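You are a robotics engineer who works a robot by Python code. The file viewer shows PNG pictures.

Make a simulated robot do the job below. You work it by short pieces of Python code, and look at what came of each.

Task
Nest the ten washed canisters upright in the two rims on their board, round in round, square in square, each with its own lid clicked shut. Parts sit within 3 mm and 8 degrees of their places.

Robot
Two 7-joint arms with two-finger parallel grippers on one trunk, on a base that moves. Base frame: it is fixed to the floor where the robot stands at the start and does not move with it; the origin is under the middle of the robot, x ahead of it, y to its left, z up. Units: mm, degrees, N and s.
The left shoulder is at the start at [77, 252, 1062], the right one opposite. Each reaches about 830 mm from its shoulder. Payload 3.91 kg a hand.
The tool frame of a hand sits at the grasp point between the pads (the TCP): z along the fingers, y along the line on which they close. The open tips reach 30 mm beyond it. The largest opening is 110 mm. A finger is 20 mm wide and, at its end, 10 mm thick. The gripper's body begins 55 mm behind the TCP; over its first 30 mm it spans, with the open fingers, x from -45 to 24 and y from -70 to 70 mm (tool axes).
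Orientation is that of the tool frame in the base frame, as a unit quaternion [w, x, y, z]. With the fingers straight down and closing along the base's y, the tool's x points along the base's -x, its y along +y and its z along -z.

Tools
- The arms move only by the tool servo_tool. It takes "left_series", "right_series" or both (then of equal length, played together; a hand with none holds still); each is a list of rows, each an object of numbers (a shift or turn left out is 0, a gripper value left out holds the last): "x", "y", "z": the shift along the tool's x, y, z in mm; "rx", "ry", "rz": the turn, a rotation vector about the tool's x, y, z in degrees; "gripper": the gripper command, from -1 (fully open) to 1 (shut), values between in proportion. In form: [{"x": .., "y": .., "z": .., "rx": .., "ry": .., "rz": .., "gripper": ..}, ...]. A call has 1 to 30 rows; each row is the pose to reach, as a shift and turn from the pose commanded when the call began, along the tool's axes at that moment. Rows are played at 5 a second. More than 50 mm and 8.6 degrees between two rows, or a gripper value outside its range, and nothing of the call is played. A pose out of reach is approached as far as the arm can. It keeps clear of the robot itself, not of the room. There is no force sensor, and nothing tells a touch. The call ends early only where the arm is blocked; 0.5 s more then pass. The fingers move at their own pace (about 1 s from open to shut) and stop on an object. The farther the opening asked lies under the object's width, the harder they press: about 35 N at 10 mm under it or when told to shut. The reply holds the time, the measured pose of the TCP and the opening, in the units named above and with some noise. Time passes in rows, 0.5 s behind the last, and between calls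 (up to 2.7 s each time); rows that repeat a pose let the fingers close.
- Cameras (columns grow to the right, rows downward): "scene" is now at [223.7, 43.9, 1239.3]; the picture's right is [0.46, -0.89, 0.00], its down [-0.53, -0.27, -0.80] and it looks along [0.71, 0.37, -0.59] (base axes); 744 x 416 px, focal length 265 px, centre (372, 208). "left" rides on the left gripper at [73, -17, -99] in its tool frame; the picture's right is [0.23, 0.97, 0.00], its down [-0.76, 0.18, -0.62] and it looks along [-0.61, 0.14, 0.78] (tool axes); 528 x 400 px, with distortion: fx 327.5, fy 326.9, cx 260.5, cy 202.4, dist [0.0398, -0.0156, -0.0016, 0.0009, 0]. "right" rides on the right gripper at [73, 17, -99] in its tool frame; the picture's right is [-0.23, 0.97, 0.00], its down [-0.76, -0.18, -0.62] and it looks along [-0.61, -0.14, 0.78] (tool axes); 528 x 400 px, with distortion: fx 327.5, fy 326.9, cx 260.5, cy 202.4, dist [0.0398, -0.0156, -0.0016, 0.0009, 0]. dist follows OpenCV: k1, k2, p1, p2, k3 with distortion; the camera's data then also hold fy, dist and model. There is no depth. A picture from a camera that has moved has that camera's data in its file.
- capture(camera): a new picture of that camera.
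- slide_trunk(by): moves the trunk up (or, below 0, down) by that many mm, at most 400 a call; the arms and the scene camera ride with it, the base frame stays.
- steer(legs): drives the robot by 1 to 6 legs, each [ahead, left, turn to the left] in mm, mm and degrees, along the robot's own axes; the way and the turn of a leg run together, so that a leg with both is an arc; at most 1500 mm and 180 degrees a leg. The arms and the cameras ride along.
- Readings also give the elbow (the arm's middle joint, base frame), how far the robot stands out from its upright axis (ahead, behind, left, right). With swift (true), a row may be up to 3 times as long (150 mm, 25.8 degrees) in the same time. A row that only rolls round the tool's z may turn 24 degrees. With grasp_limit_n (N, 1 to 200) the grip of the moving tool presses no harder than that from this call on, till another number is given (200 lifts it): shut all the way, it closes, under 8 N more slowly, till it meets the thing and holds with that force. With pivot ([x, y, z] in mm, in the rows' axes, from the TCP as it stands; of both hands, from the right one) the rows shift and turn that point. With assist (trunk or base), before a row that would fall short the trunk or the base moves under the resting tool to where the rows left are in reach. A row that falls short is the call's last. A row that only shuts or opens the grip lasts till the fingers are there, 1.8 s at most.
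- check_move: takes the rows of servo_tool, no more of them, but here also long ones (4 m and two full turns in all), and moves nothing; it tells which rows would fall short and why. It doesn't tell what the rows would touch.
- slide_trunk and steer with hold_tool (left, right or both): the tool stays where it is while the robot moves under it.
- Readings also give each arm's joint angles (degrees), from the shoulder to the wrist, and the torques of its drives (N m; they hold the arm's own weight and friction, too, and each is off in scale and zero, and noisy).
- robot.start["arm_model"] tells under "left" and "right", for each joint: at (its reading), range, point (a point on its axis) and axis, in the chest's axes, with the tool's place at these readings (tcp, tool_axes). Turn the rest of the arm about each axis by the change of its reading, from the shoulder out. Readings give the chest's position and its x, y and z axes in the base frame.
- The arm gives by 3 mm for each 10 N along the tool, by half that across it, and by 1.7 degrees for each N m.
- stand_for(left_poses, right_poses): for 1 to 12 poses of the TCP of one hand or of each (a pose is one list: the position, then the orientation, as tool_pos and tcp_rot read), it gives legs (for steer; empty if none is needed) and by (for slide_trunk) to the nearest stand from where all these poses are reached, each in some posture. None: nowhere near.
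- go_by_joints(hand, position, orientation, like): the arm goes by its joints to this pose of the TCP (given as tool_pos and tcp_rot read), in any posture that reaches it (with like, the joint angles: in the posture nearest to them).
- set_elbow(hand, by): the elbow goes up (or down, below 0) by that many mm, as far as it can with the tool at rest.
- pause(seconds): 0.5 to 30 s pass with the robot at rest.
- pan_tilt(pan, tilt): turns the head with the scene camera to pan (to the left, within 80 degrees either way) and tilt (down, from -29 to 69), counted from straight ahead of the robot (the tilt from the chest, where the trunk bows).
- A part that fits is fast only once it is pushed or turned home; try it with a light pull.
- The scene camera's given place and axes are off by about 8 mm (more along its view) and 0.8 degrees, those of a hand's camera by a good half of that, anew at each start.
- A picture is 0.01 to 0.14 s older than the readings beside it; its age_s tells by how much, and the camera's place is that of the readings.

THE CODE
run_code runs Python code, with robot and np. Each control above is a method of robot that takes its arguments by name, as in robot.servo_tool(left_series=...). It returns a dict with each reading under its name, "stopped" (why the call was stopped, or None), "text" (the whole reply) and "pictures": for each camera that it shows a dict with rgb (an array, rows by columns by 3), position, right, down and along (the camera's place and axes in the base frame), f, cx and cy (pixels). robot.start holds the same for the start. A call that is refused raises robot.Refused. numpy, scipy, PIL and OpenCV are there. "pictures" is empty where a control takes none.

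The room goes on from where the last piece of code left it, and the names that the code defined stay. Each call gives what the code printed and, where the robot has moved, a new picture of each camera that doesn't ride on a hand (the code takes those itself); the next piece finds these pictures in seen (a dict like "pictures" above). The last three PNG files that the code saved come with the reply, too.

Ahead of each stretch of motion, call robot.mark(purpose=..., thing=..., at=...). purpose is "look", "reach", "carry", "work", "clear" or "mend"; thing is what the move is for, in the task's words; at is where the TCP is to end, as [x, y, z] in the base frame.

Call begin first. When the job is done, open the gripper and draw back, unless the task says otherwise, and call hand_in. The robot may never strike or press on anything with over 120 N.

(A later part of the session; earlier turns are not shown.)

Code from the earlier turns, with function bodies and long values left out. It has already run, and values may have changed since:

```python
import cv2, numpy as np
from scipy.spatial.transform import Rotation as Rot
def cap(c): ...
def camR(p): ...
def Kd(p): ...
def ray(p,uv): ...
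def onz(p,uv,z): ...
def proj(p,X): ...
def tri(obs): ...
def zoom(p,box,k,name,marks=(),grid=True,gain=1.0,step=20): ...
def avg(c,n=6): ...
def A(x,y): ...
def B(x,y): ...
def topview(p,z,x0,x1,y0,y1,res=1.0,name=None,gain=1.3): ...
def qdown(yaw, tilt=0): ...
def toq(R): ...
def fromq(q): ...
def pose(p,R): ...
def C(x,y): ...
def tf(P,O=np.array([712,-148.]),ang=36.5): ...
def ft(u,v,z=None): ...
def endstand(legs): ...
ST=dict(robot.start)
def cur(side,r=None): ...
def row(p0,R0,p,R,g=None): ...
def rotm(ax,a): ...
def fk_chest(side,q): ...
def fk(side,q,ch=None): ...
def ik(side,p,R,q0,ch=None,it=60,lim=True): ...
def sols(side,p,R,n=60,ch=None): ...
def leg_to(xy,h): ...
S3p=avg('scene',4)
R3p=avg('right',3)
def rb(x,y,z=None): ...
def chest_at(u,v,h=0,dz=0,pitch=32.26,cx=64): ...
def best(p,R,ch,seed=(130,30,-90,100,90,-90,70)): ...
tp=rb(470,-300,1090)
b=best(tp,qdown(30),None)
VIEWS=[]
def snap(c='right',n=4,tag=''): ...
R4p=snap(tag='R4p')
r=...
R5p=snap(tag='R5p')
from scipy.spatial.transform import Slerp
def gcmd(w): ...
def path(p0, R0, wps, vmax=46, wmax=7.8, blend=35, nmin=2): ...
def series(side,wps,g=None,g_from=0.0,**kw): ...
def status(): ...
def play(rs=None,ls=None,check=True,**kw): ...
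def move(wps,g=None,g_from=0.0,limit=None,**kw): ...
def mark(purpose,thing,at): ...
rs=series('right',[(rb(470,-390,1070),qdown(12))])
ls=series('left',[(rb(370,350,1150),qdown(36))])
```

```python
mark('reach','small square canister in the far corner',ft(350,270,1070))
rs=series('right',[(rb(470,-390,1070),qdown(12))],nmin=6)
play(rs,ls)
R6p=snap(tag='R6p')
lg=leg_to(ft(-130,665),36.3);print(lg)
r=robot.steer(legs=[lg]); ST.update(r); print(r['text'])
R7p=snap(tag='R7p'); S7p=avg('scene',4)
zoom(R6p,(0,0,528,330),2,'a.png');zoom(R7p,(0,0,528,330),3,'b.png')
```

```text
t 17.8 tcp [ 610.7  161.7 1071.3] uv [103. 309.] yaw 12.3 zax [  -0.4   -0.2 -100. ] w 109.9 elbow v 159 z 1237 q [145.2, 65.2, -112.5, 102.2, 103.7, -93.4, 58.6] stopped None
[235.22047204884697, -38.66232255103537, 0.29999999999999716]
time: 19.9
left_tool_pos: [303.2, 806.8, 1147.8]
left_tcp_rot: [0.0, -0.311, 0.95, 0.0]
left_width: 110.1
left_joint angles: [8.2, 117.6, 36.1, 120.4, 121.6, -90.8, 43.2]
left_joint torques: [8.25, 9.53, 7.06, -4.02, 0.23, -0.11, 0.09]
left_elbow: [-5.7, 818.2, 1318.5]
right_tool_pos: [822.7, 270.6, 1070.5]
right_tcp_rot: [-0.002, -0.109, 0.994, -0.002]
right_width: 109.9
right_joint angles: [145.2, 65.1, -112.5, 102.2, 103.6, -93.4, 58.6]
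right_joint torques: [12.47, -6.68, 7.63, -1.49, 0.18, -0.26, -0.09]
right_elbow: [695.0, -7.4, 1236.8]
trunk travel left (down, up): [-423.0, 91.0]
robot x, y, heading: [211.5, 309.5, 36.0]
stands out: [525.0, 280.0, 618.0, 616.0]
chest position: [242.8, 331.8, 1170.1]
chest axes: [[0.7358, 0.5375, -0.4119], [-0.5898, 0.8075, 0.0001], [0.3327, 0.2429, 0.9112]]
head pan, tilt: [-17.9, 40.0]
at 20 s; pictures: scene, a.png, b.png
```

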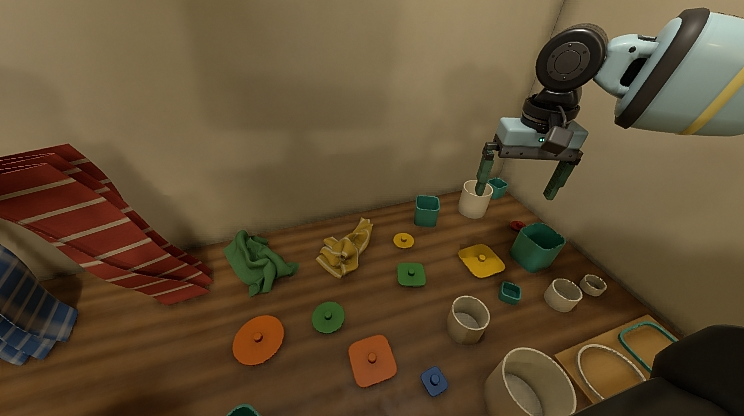

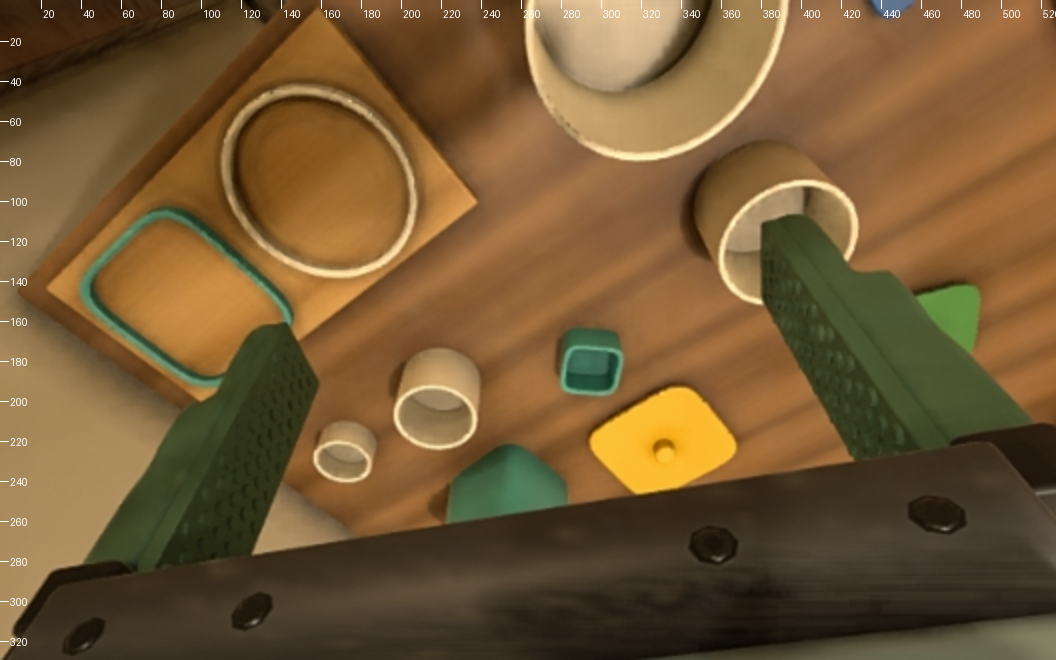

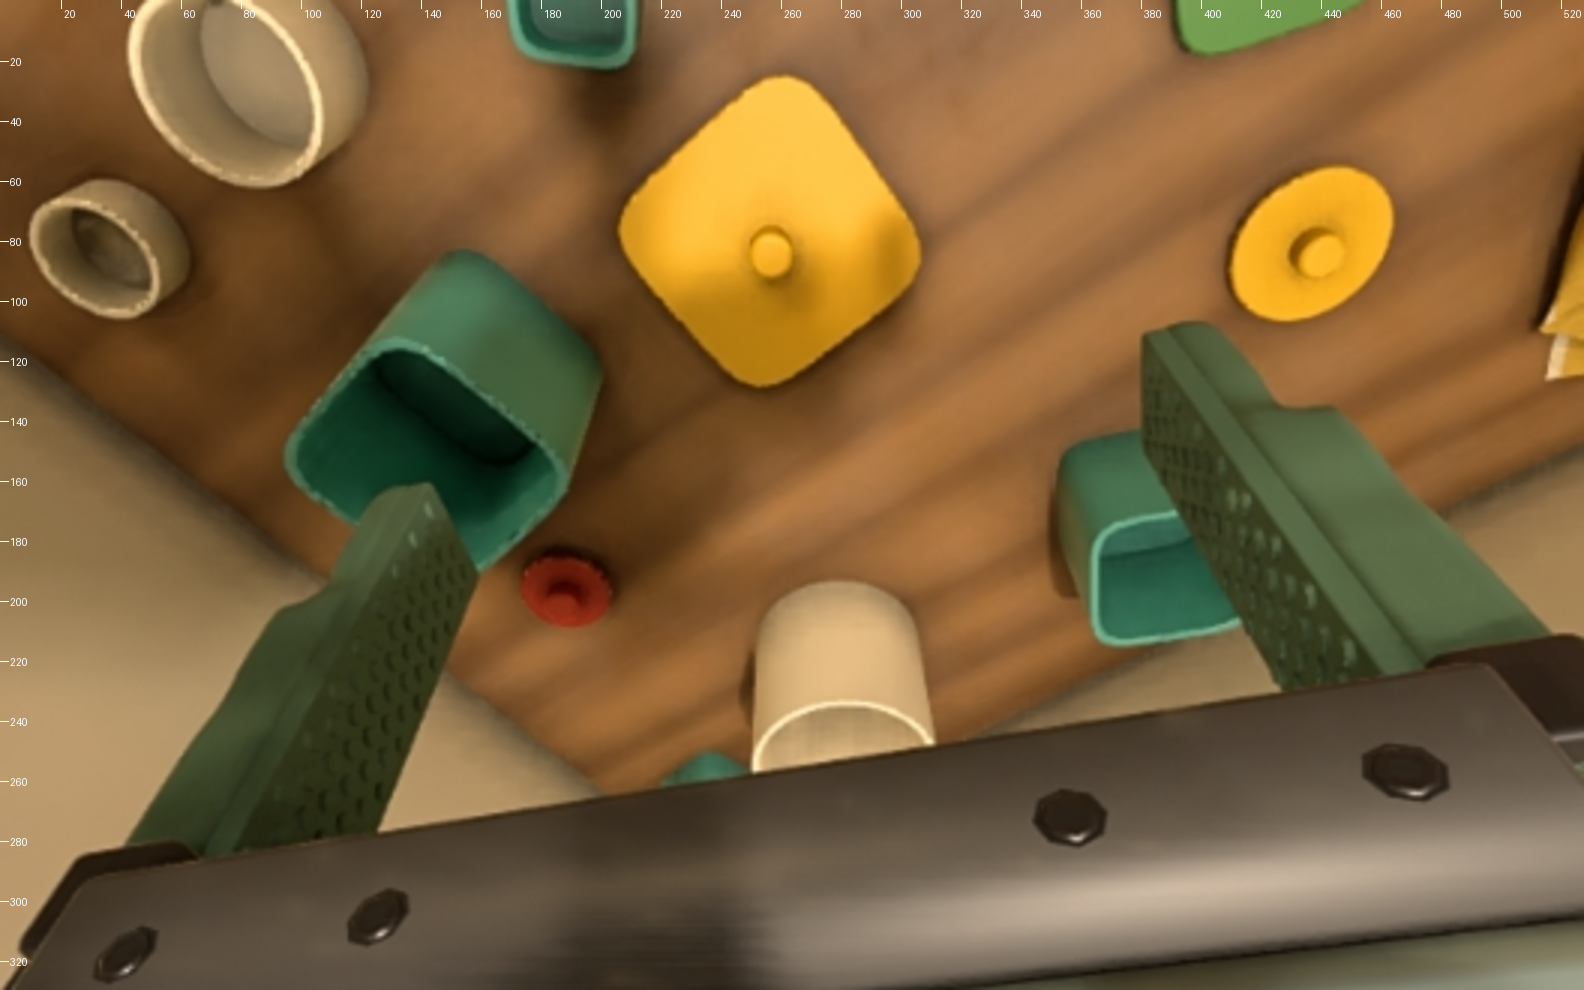

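```python
from scipy.ndimage import map_coordinates, gaussian_filter, gaussian_filter1d
CAL=dict(dr=np.zeros(3),dt=np.zeros(3))
def cal(p,dr=None,dt=None):
    dr=CAL['dr'] if dr is None else dr; dt=CAL['dt'] if dt is None else dt
    R=camR(p); q=dict(p); q['position']=np.array(p['position'])+R@dt
    R2=R@Rot.from_rotvec(dr,degrees=True).as_matrix()
    q['right'],q['down'],q['along']=R2.T; return q
# manual points for a first calibration
def P3(x,y): return np.array((x/3-1/3.,y/3-1/3.))
def P2(x,y): return np.array((x/2-.25,y/2-.25))
zoom(R4p,(0,0,528,330),2,'a.png')
print({k:R7p[k] for k in ('position','right','down','along')})
p,R=cur('right'); print(R.inv().apply(R7p['position']-p), R.inv().apply(camR(R7p).T)*100)
for v in VIEWS:
    R=fromq(v['q']); print(v['tag'],R.inv().apply(v['position']-v['tcp']), (R.inv().apply(camR(v).T)*100).ravel())
print([ (cap('right')['position'],cap('right')['along']*100) for i in range(3)])
zoom(R7p,(90,90,220,260),6,'b.png',gain=1.5,step=10);zoom(R7p,(350,90,480,260),6,'c.png',gain=1.5,step=10)
```

```text
{'position': array([ 747.5,  271. , 1167.7]), 'right': array([ 0.01,  1.  , -0.  ]), 'down': array([ 0.78, -0.01,  0.62]), 'along': array([ 0.62, -0.01, -0.78])}
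[ 73.75  16.34 -96.93] [[-22.77  97.37  -0.06]
 [-76.18 -17.85 -62.27]
 [-60.65 -14.14  78.24]]
R3p [ 73.85  15.96 -97.75] [-22.55  97.43  -0.   -76.06 -17.6  -62.49 -60.88 -14.09  78.07]
R4p [ 73.    17.82 -96.75] [-22.64  97.4   -0.1  -76.07 -17.75 -62.43 -60.83 -14.05  78.12]
R5p [ 71.49  16.75 -97.5 ] [-22.73  97.38   0.06 -76.14 -17.74 -62.36 -60.71 -14.22  78.18]
R6p [ 74.13  16.62 -97.42] [-22.7   97.39   0.05 -76.21 -17.74 -62.27 -60.63 -14.17  78.25]
R7p [ 73.75  16.34 -96.93] [-22.77  97.37  -0.06 -76.18 -17.85 -62.27 -60.65 -14.14  78.24]
[(array([ 747.5,  271. , 1167.7]), array([ 61.99,  -1.  , -78.46])), (array([ 747.5,  271. , 1167.7]), array([ 61.99,  -1.  , -78.46])), (array([ 747.5,  271. , 1167.7]), array([ 61.99,  -1.  , -78.46]))]
at 20 s; pictures: a.png, b.png, c.png
```

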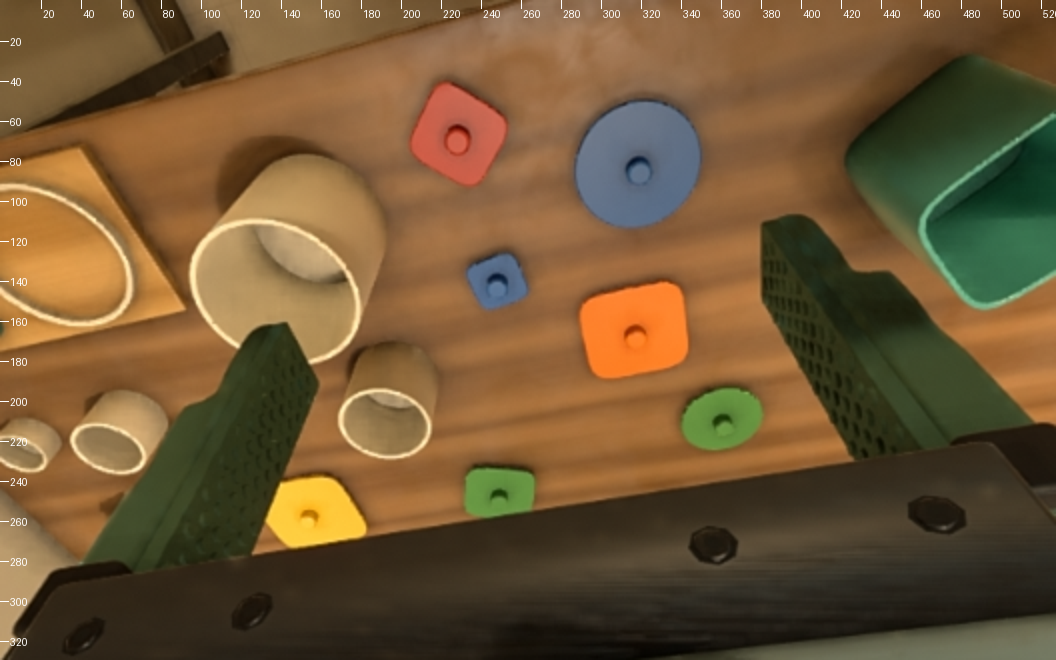

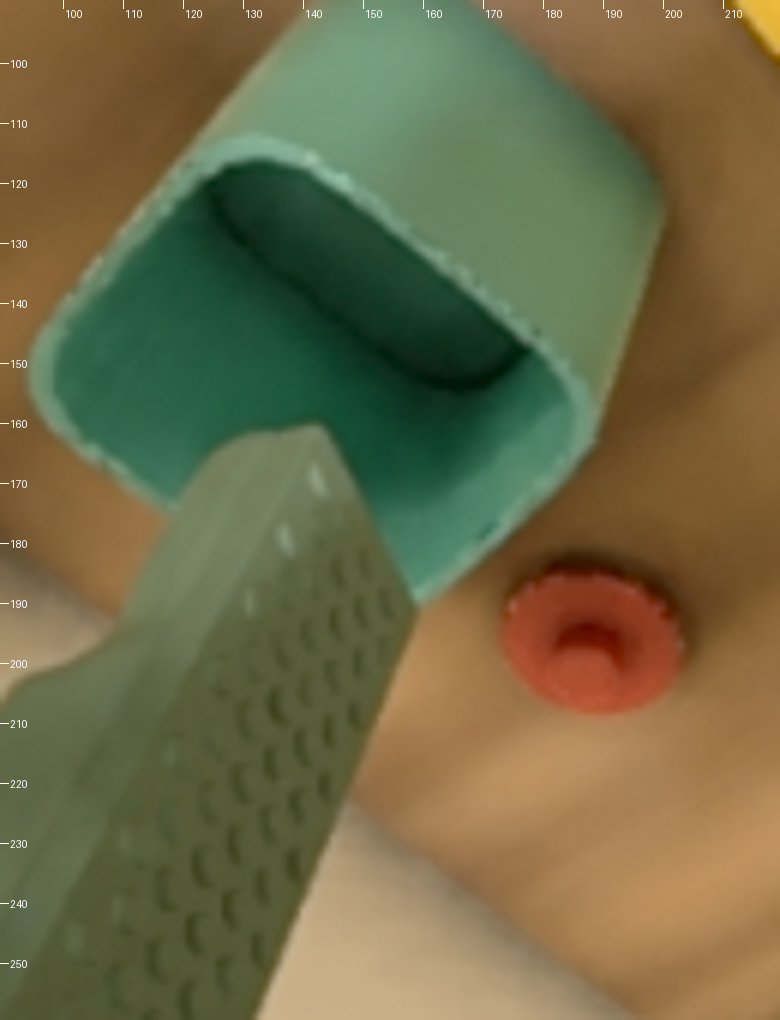

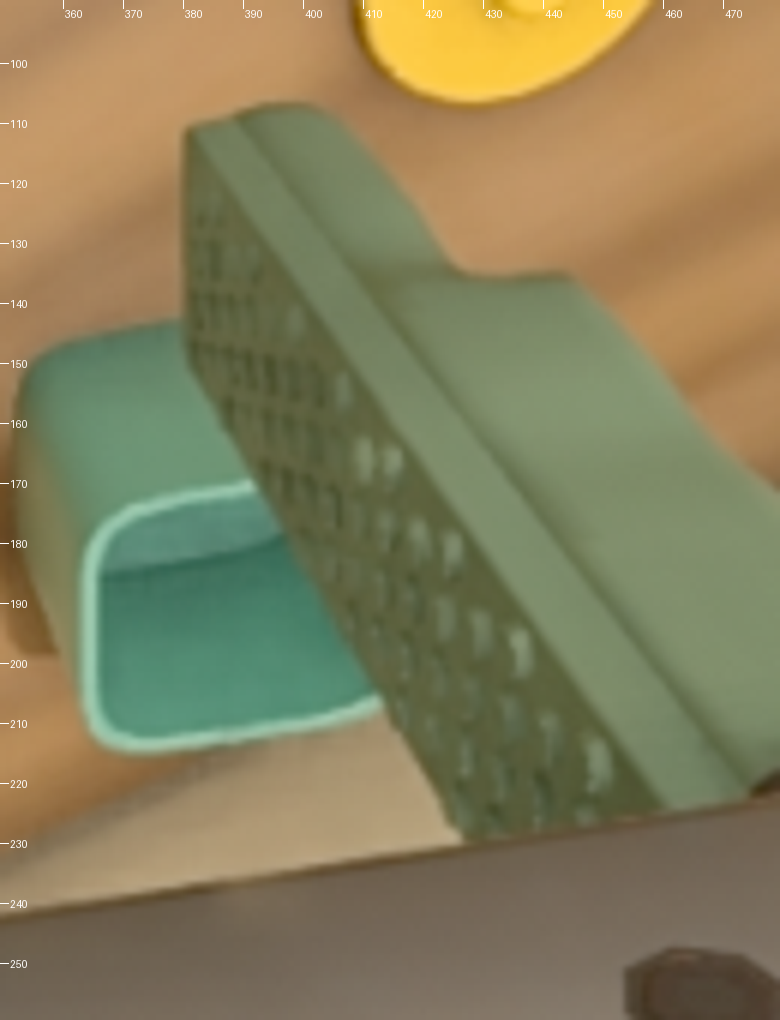

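```python
print(robot.capture(camera='right').keys())
# finger corners (inner face, tip) in the right camera
FC={'-y,+x':((142.6,160.2),(10,-55,30)),'-y,-x':((159.3,190.3),(-10,-55,30)),'+y,+x':((380.2,110.8),(10,55,30)),'+y,-x':((380.3,150.0),(-10,55,30))}
Rm=np.mean([fromq(v['q']).inv().apply(camR(v).T) for v in VIEWS],0)
TOOLCAM=dict(R7p); TOOLCAM.update(position=np.array([73.2,16.7,-97.5]),right=Rm[0],down=Rm[1],along=Rm[2])
for k,(uv,X) in FC.items(): print(k,uv,proj(TOOLCAM,X)[0])
obs={'SL2':[(R3p,P2(442,203)),(R4p,P2(457,140))],
'RL4':[(R3p,P2(665,238)),(R4p,P2(639,172))],
'SL1':[(R3p,P2(492,368)),(R4p,P2(497,288)),(R5p,P3(1039,214))],
'SL4':[(R3p,P2(657,423)),(R4p,P2(636,338)),(R5p,P3(1302,297))],
'RL3':[(R4p,P2(724,428)),(R5p,P3(1453,469))],
'SL3':[(R4p,P2(499,502)),(R5p,P3(1004,656))],
'SL5':[(R4p,P2(308,520)),(R5p,P3(668,719)),(R6p,P2(665,454)),(R7p,P3(771,256))],
'BL':[(R4p,P2(186,309)),(R5p,P3(462,326)),(R6p,P2(478,202))],
'FL':[(R4p,P2(81,146)),(R6p,P2(317,10))]}
for k,o in obs.items(): print(k,*tri(o))
```

```text
dict_keys(['stopped', 'text', 'taken', 'pictures'])
-y,+x (142.6, 160.2) [137.18 160.88]
-y,-x (159.3, 190.3) [156.05 195.28]
+y,+x (380.2, 110.8) [389.31 107.21]
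+y,-x (380.3, 150.0) [388.55 150.07]
SL2 [480.58 279.76 811.7 ] [array([0.4, 0.1]), array([-0.3, -0.1])]
RL4 [458.61 396.14 796.75] [array([ 0.2, -0.1]), array([-0.2,  0.1])]
SL1 [568.46 340.21 804.68] [array([0.4, 0. ]), array([-0.3,  0.1]), array([-0.1, -0.1])]
SL4 [568.65 454.52 802.98] [array([ 0.2, -0.2]), array([-0.1,  0.4]), array([-0.2, -0.4])]
RL3 [618.07 566.28 803.62] [array([-0.1, -0.1]), array([0.1, 0.1])]
SL3 [779.83 425.49 800.02] [array([-0.1, -0.2]), array([0.1, 0.2])]
SL5 [870.64 264.7  804.21] [array([-0.5,  0.3]), array([-0.2, -0.5]), array([ 0.3, -0.3]), array([0.7, 0.3])]
BL [679.3  134.68 795.93] [array([-0.2, -0.3]), array([-0.3, -0.3]), array([0.7, 0.5])]
FL [584.36  60.97 791.49] [array([-1.1, -0.7]), array([1.3, 0.6])]
at 20 s; pictures: none, as the robot has not moved
```

```python
def outline(shape,x,y,yaw,a,rc,n=48):
    # a = half size; returns points and outward normals in the plane
    if shape=='R':
        t=np.arange(n)*2*np.pi/n; N=np.c_[np.cos(t),np.sin(t)]; P=a*N
    else:
        m=n//4; ms=m*2//3; mc=m-ms; P=[];N=[]
        for k in range(4):
            Rk=rotm(np.array([0,0,1.]),k*np.pi/2)[:2,:2]
            for s in (np.arange(ms)+.5)/ms*2-1: P.append(Rk@[a,s*(a-rc)]);N.append(Rk@[1,0])
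            for t in (np.arange(mc)+.5)/mc*np.pi/2:
                nn=np.array([np.cos(t),np.sin(t)]);P.append(Rk@(a-rc+rc*nn));N.append(Rk@nn)
        P=np.array(P);N=np.array(N)
    c,s=np.cos(np.radians(yaw)),np.sin(np.radians(yaw));M=np.array([[c,-s],[s,c]])
    return P@M.T+[x,y],N@M.T
ZT=787.
def cen(p,uv,z): return onz(p,uv,z)[0]
init={}
for k,(p,uv) in {'SL1':(R5p,P3(1033,205)),'SL2':(R4p,P2(459,133)),'SL3':(R5p,P3(1004,641)),'SL4':(R4p,P2(634,330)),'SL5':(R7p,P3(769,231)),'RL1':(R7p,P3(567,591)),'RL2':(R7p,P3(1311,243)),'RL3':(R4p,P2(722,419)),'RL4':(R4p,P2(638,163))}.items():
    init[k]=cen(p,uv,793)
for k,o in {'R5':[(R4p,P2(275,291)),(R5p,P3(677,197))],'R3':[(R4p,P2(385,423)),(R5p,P3(834,501)),(R6p,P2(788,243))],'R2':[(R4p,P2(110,449)),(R6p,P2(435,417)),(R7p,P3(225,85))],'R1':[(R6p,P2(345,461)),(R7p,P3(95,257)),(R5p,P3(187,630))],'S1':[(R5p,P3(583,589)),(R6p,P2(591,370))],'ringR':[(R5p,P3(218,233)),(R6p,P2(319,181))]}.items():
    X,e=tri(o); init[k]=X; print(k,X,e)
print(init)
topview(R7p,793,700,1250,0,550,0.5,'a.png');topview(R4p,793,350,900,100,750,0.5,'b.png');topview(R6p,795,500,1000,-200,400,0.5,'c.png')
```

```text
R5 [574.52 209.68 891.96] [array([-0., -0.]), array([0., 0.])]
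R3 [683.   296.43 850.09] [array([-0.3, -0.1]), array([ 0.4, -0.5]), array([-0. ,  0.7])]
R2 [809.09 101.43 833.54] [array([-1.5, -0.3]), array([ 1., -0.]), array([1. , 0.2])]
R1 [866.12  25.93 815.25] [array([-0.2,  0.4]), array([ 0.1, -0.2]), array([ 0.2, -0.2])]
S1 [792.95 205.12 805.61] [array([-0.2, -0.5]), array([0.3, 0.5])]
ringR [658.31  51.71 818.26] [array([-0.4, -0.4]), array([0.4, 0.3])]
{'SL1': array([568.75, 340.52, 793.  ]), 'SL2': array([481.86, 280.47, 793.  ]), 'SL3': array([775.06, 424.43, 793.  ]), 'SL4': array([567.14, 453.66, 793.  ]), 'SL5': array([864.97, 263.16, 793.  ]), 'RL1': array([1032.23,  163.03,  793.  ]), 'RL2': array([872.75, 463.76, 793.  ]), 'RL3': array([617.01, 566.71, 793.  ]), 'RL4': array([454.53, 393.96, 793.  ]), 'R5': array([574.52, 209.68, 891.96]), 'R3': array([683.  , 296.43, 850.09]), 'R2': array([809.09, 101.43, 833.54]), 'R1': array([866.12,  25.93, 815.25]), 'S1': array([792.95, 205.12, 805.61]), 'ringR': array([658.31,  51.71, 818.26])}
at 20 s; pictures: a.png, b.png, c.png
```

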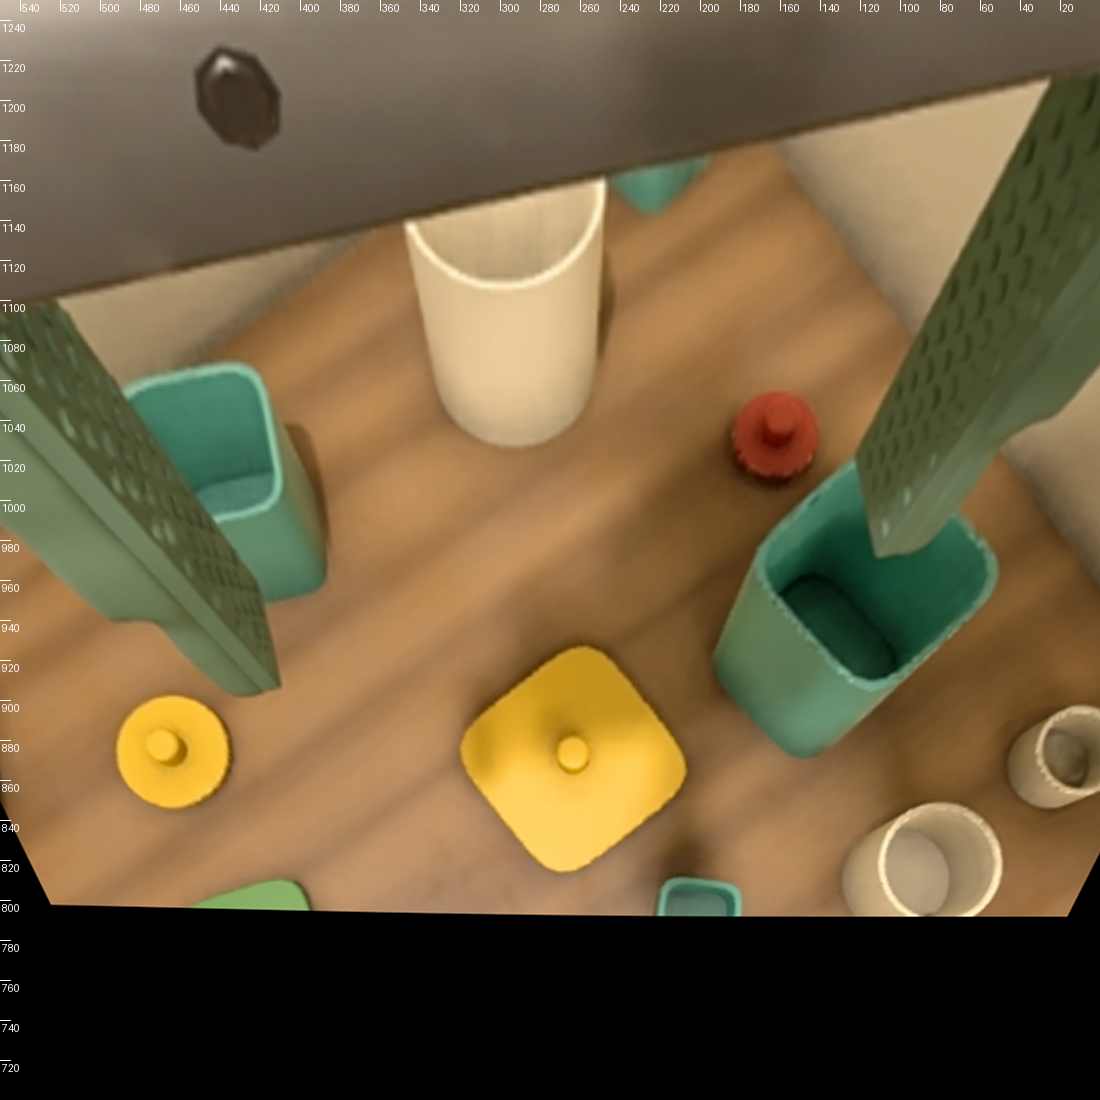

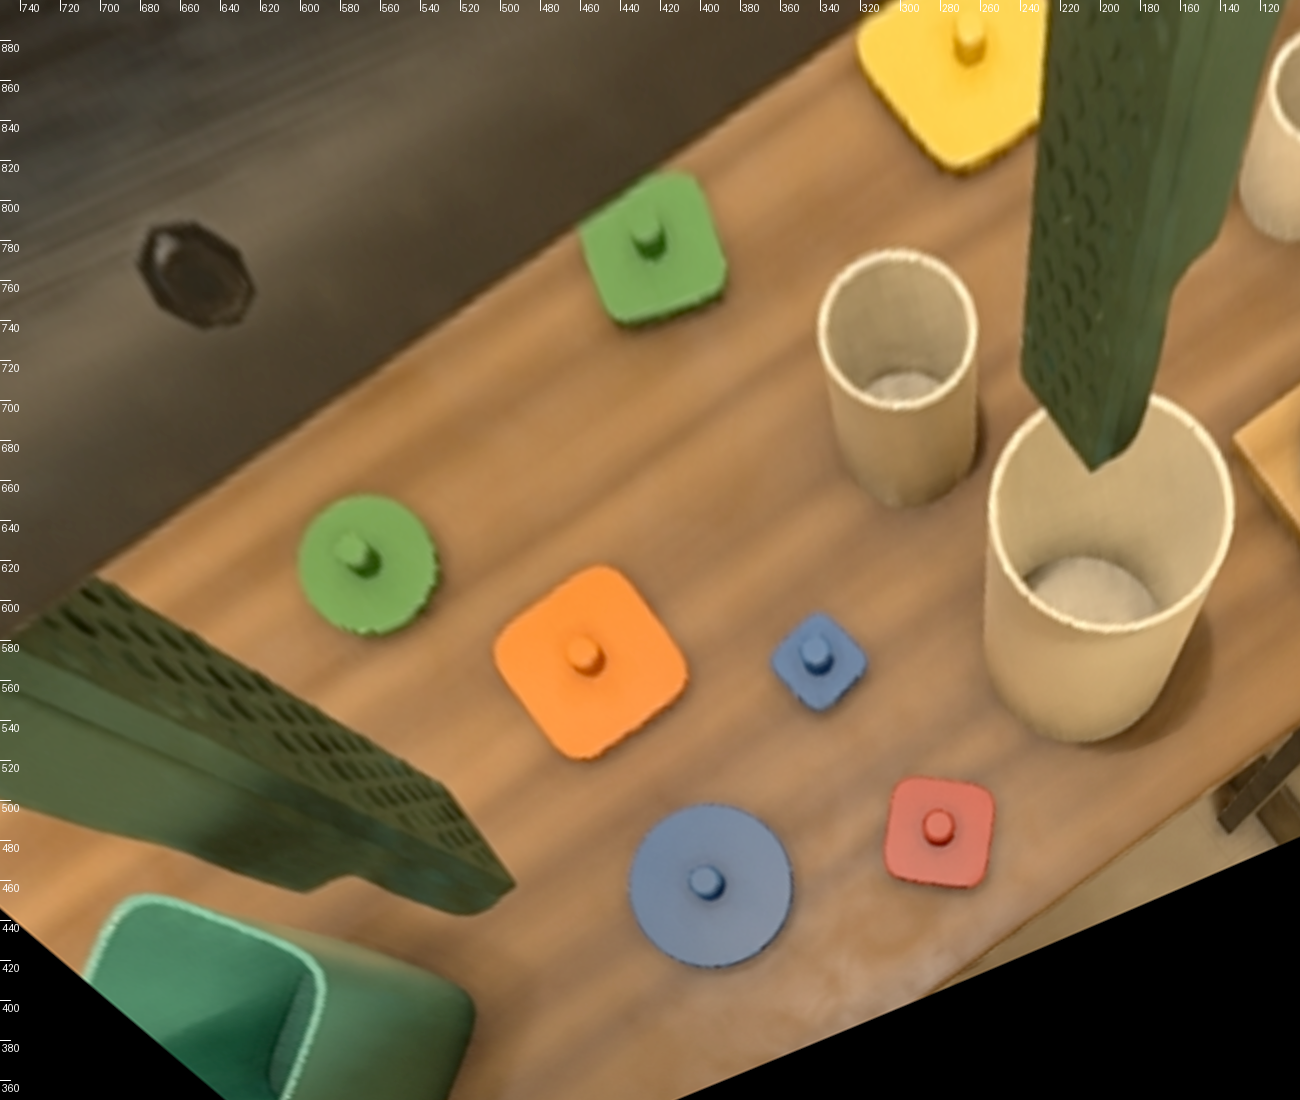

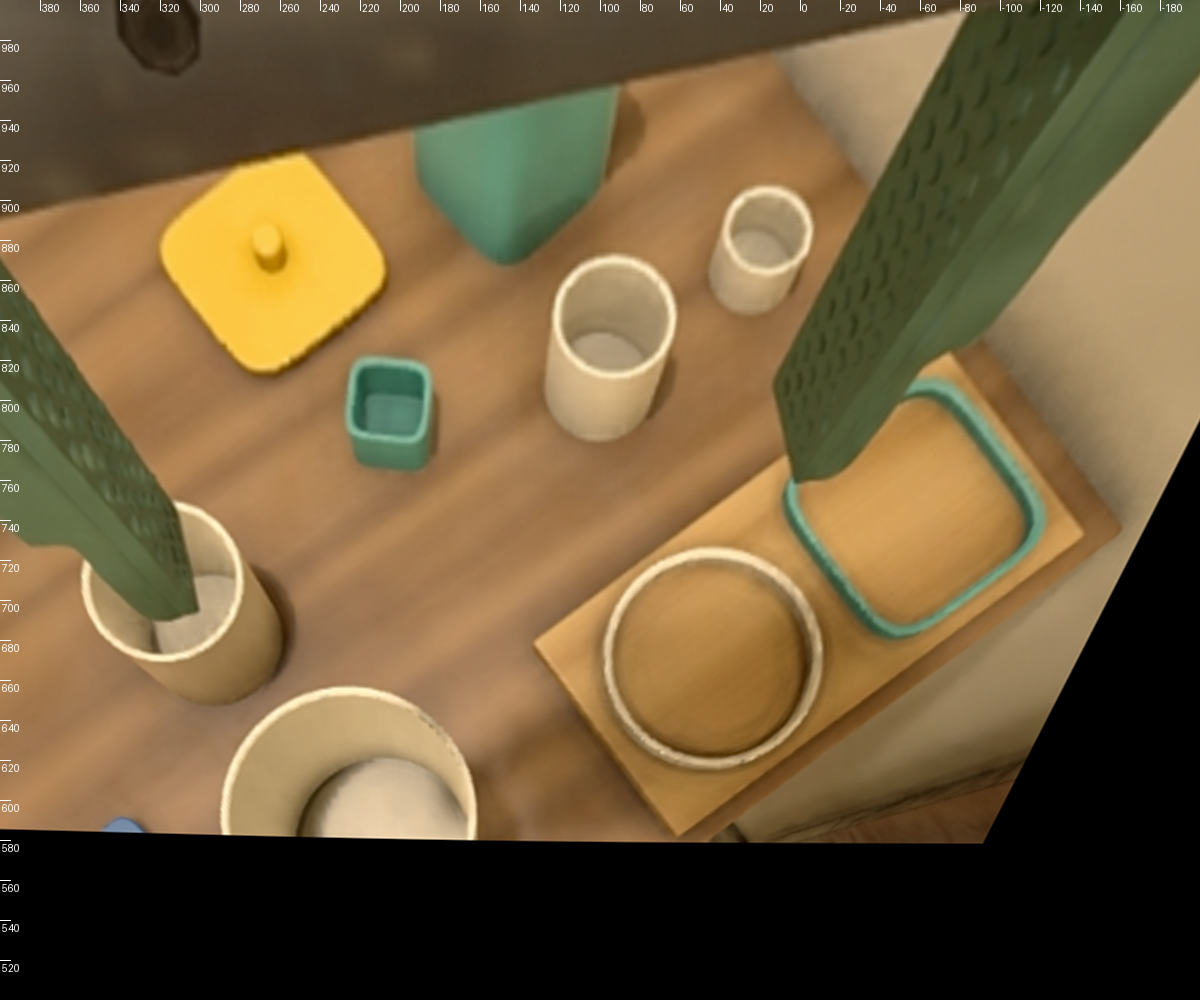

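```python
SZ={1:21,2:27.5,3:34,4:40.5,5:47}
OB={}
def add(n,x,y,z,yaw=0):
    sh=n[0] if n[0] in 'RS' else n[-1]
    if n.startswith('ring'): OB[n]=dict(shape=sh,kind='rim',x=x,y=y,z=z,yaw=yaw,a=53.,rc=22.)
    elif n[1]=='L': OB[n]=dict(shape=sh,kind='lid',x=x,y=y,z=z,yaw=yaw,a=SZ[int(n[-1])],rc=SZ[int(n[-1])]*.42)
    else: OB[n]=dict(shape=sh,kind='rim',x=x,y=y,z=z,yaw=yaw,a=SZ[int(n[-1])]-1.5,rc=SZ[int(n[-1])]*.42-1.5)
for k,yw in dict(SL1=42,SL2=-3,SL3=19,SL4=39,SL5=40,RL1=0,RL2=0,RL3=0,RL4=0).items(): add(k,*init[k],yw)
add('R5',574.5,209.7,891);add('R3',683,296.4,851);add('R2',809,101.4,833);add('R1',866,26,814);add('S1',789,205,812,-3)
add('ringR',668,44,800);add('ringS',745,-57,800,36.5);add('S4',919,144,871,42);add('S3',984,420,851,16);add('R4',1067,293,871);add('S5',362,557,891,-18)
add('RL5',*cen(S3p,(262.5,227.5),793)); add('S2',1172,227,833,45)
BODYPOLY=np.array([(0,312),(12,290),(28,284),(63,283),(480,221),(520,211),(528,213),(528,400),(0,400)],np.float32)
def gripmask(w,grow=2):
    m=np.zeros((400,528),np.uint8); cv2.fillPoly(m,[BODYPOLY.astype(np.int32)],1)
    tc=dict(TOOLCAM); tc['position']=np.array([76.,17.,-104.])
    for s in (-1,1):
        for (z0,z1,t) in ((-55,31,11),(-55,10,19)):
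            X=np.array([(x,s*(w/2+y),z) for x in (-11,12) for y in (-.5,t) for z in (z0,z1)])
            cv2.fillConvexPoly(m,cv2.convexHull(proj(tc,X).astype(np.float32)).astype(np.int32),1)
    return cv2.dilate(m,np.ones((2*grow+1,2*grow+1),np.uint8))
def opts(o,n=48):
    P,N=outline(o['shape'],o['x'],o['y'],o['yaw'],o['a'],o['rc'],n)
    return np.c_[P,np.full(len(P),o['z'])],np.c_[N,np.zeros(len(N))]
def occluded(cp,X,name,OBs):
    occ=np.zeros(len(X),bool); c=np.array(cp['position'])
    for k,o in OBs.items():
        if k==name or o['kind']!='rim' or k.startswith('ring') or o['z']<=X[0,2]+3: continue
        for z in np.linspace(X[0,2]+2,o['z'],6):
            Q=X+(c-X)*((z-X[:,2])/(c[2]-X[:,2]))[:,None]
            occ|=np.hypot(Q[:,0]-o['x'],Q[:,1]-o['y'])<(o['a']+3)*(1.2 if o['shape']=='S' else 1)
    return occ
def edges(p,cp,X,N,kind,rad,mask=None,sig=1.0):
    uv=proj(cp,X); T=np.cross([0,0,1.],N) if abs(N[:,2]).max()<.5 else None
    t=proj(cp,X+T*.3)-uv; t/=np.linalg.norm(t,axis=1)[:,None]+1e-9
    n=np.c_[t[:,1],-t[:,0]]; n*=np.sign(((proj(cp,X+N*.3)-uv)*n).sum(1))[:,None]
    s=np.arange(-rad-4,rad+4.01,.25)
    if 'f32' not in p: p['f32']=p['rgb'].astype(np.float32)
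    img=p['f32']; prof=0
    for dt in (-1,0,1):
        G=uv[:,None,:]+n[:,None,:]*s[None,:,None]+t[:,None,:]*dt
        prof=prof+cv2.remap(img,G[...,0].astype(np.float32),G[...,1].astype(np.float32),cv2.INTER_CUBIC)/3
    if kind=='rim':
        sc=-gaussian_filter1d(prof.mean(2),4*1.3*sig,axis=1,order=2)*16; thr=1.5
    elif kind=='lid':
        c=prof/(prof.sum(2,keepdims=True)+15)*250
        d=gaussian_filter1d(c,4*.7,axis=1,order=1)*4; d2=gaussian_filter1d(prof,4*.7,axis=1,order=1)*4
        sc=np.sqrt((d**2).sum(2)+.35*(d2**2).sum(2)); thr=4
    else:
        d2=gaussian_filter1d(prof,4*.7,axis=1,order=1)*4; sc=np.sqrt((d2**2).sum(2)); thr=3
    sc2=np.where(abs(s)<=rad,sc,-1e9); i=sc2.argmax(1); r=np.arange(len(i))
    a,b,c=sc[r,i-1],sc[r,i],sc[r,i+1]; off=s[i]+.25*np.clip(.5*(a-c)/(a-2*b+c-1e-9),-1,1)
    e=uv+n*off[:,None]; H,W=img.shape[:2]
    ok=(b>thr)&(abs(s[i])<rad-.1)&(e[:,0]>3)&(e[:,0]<W-4)&(e[:,1]>3)&(e[:,1]<H-4)&(((X-cp['position'])@cp['along'])>20)
    ok&=(np.abs(ray(cp,np.clip(uv,-50,800))-(X-cp['position'])/np.linalg.norm(X-cp['position'],axis=1)[:,None]).max(1)<.02)
    if mask is not None:
        for E in (e,uv): ok&=mask[np.clip(E[:,1].round().astype(int),0,H-1),np.clip(E[:,0].round().astype(int),0,W-1)]==0
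    return e,n,ok
def overlay(p,names,name,box=(0,0,528,300),k=3,OBs=None,cp=None,gain=1.2):
    OBs=OBs or OB; cp=cp or vcam(p)
    ms=[]
    for n in names:
        X=opts(OBs[n],96)[0]; d=X-cp['position']
        if ((d@cp['along'])/np.linalg.norm(d,axis=1)).min()>.5: ms.append(proj(cp,X))
    return zoom(p,box,k,name,marks=ms,gain=gain)
def vcam(p):
    q=cal(p); q['position']=q['position']+p.get('off',0); return q
overlay(R7p,OB,'a.png');overlay(R4p,OB,'b.png');overlay(R6p,OB,'c.png')
```

```text
at 20 s; pictures: a.png, b.png, c.png
```

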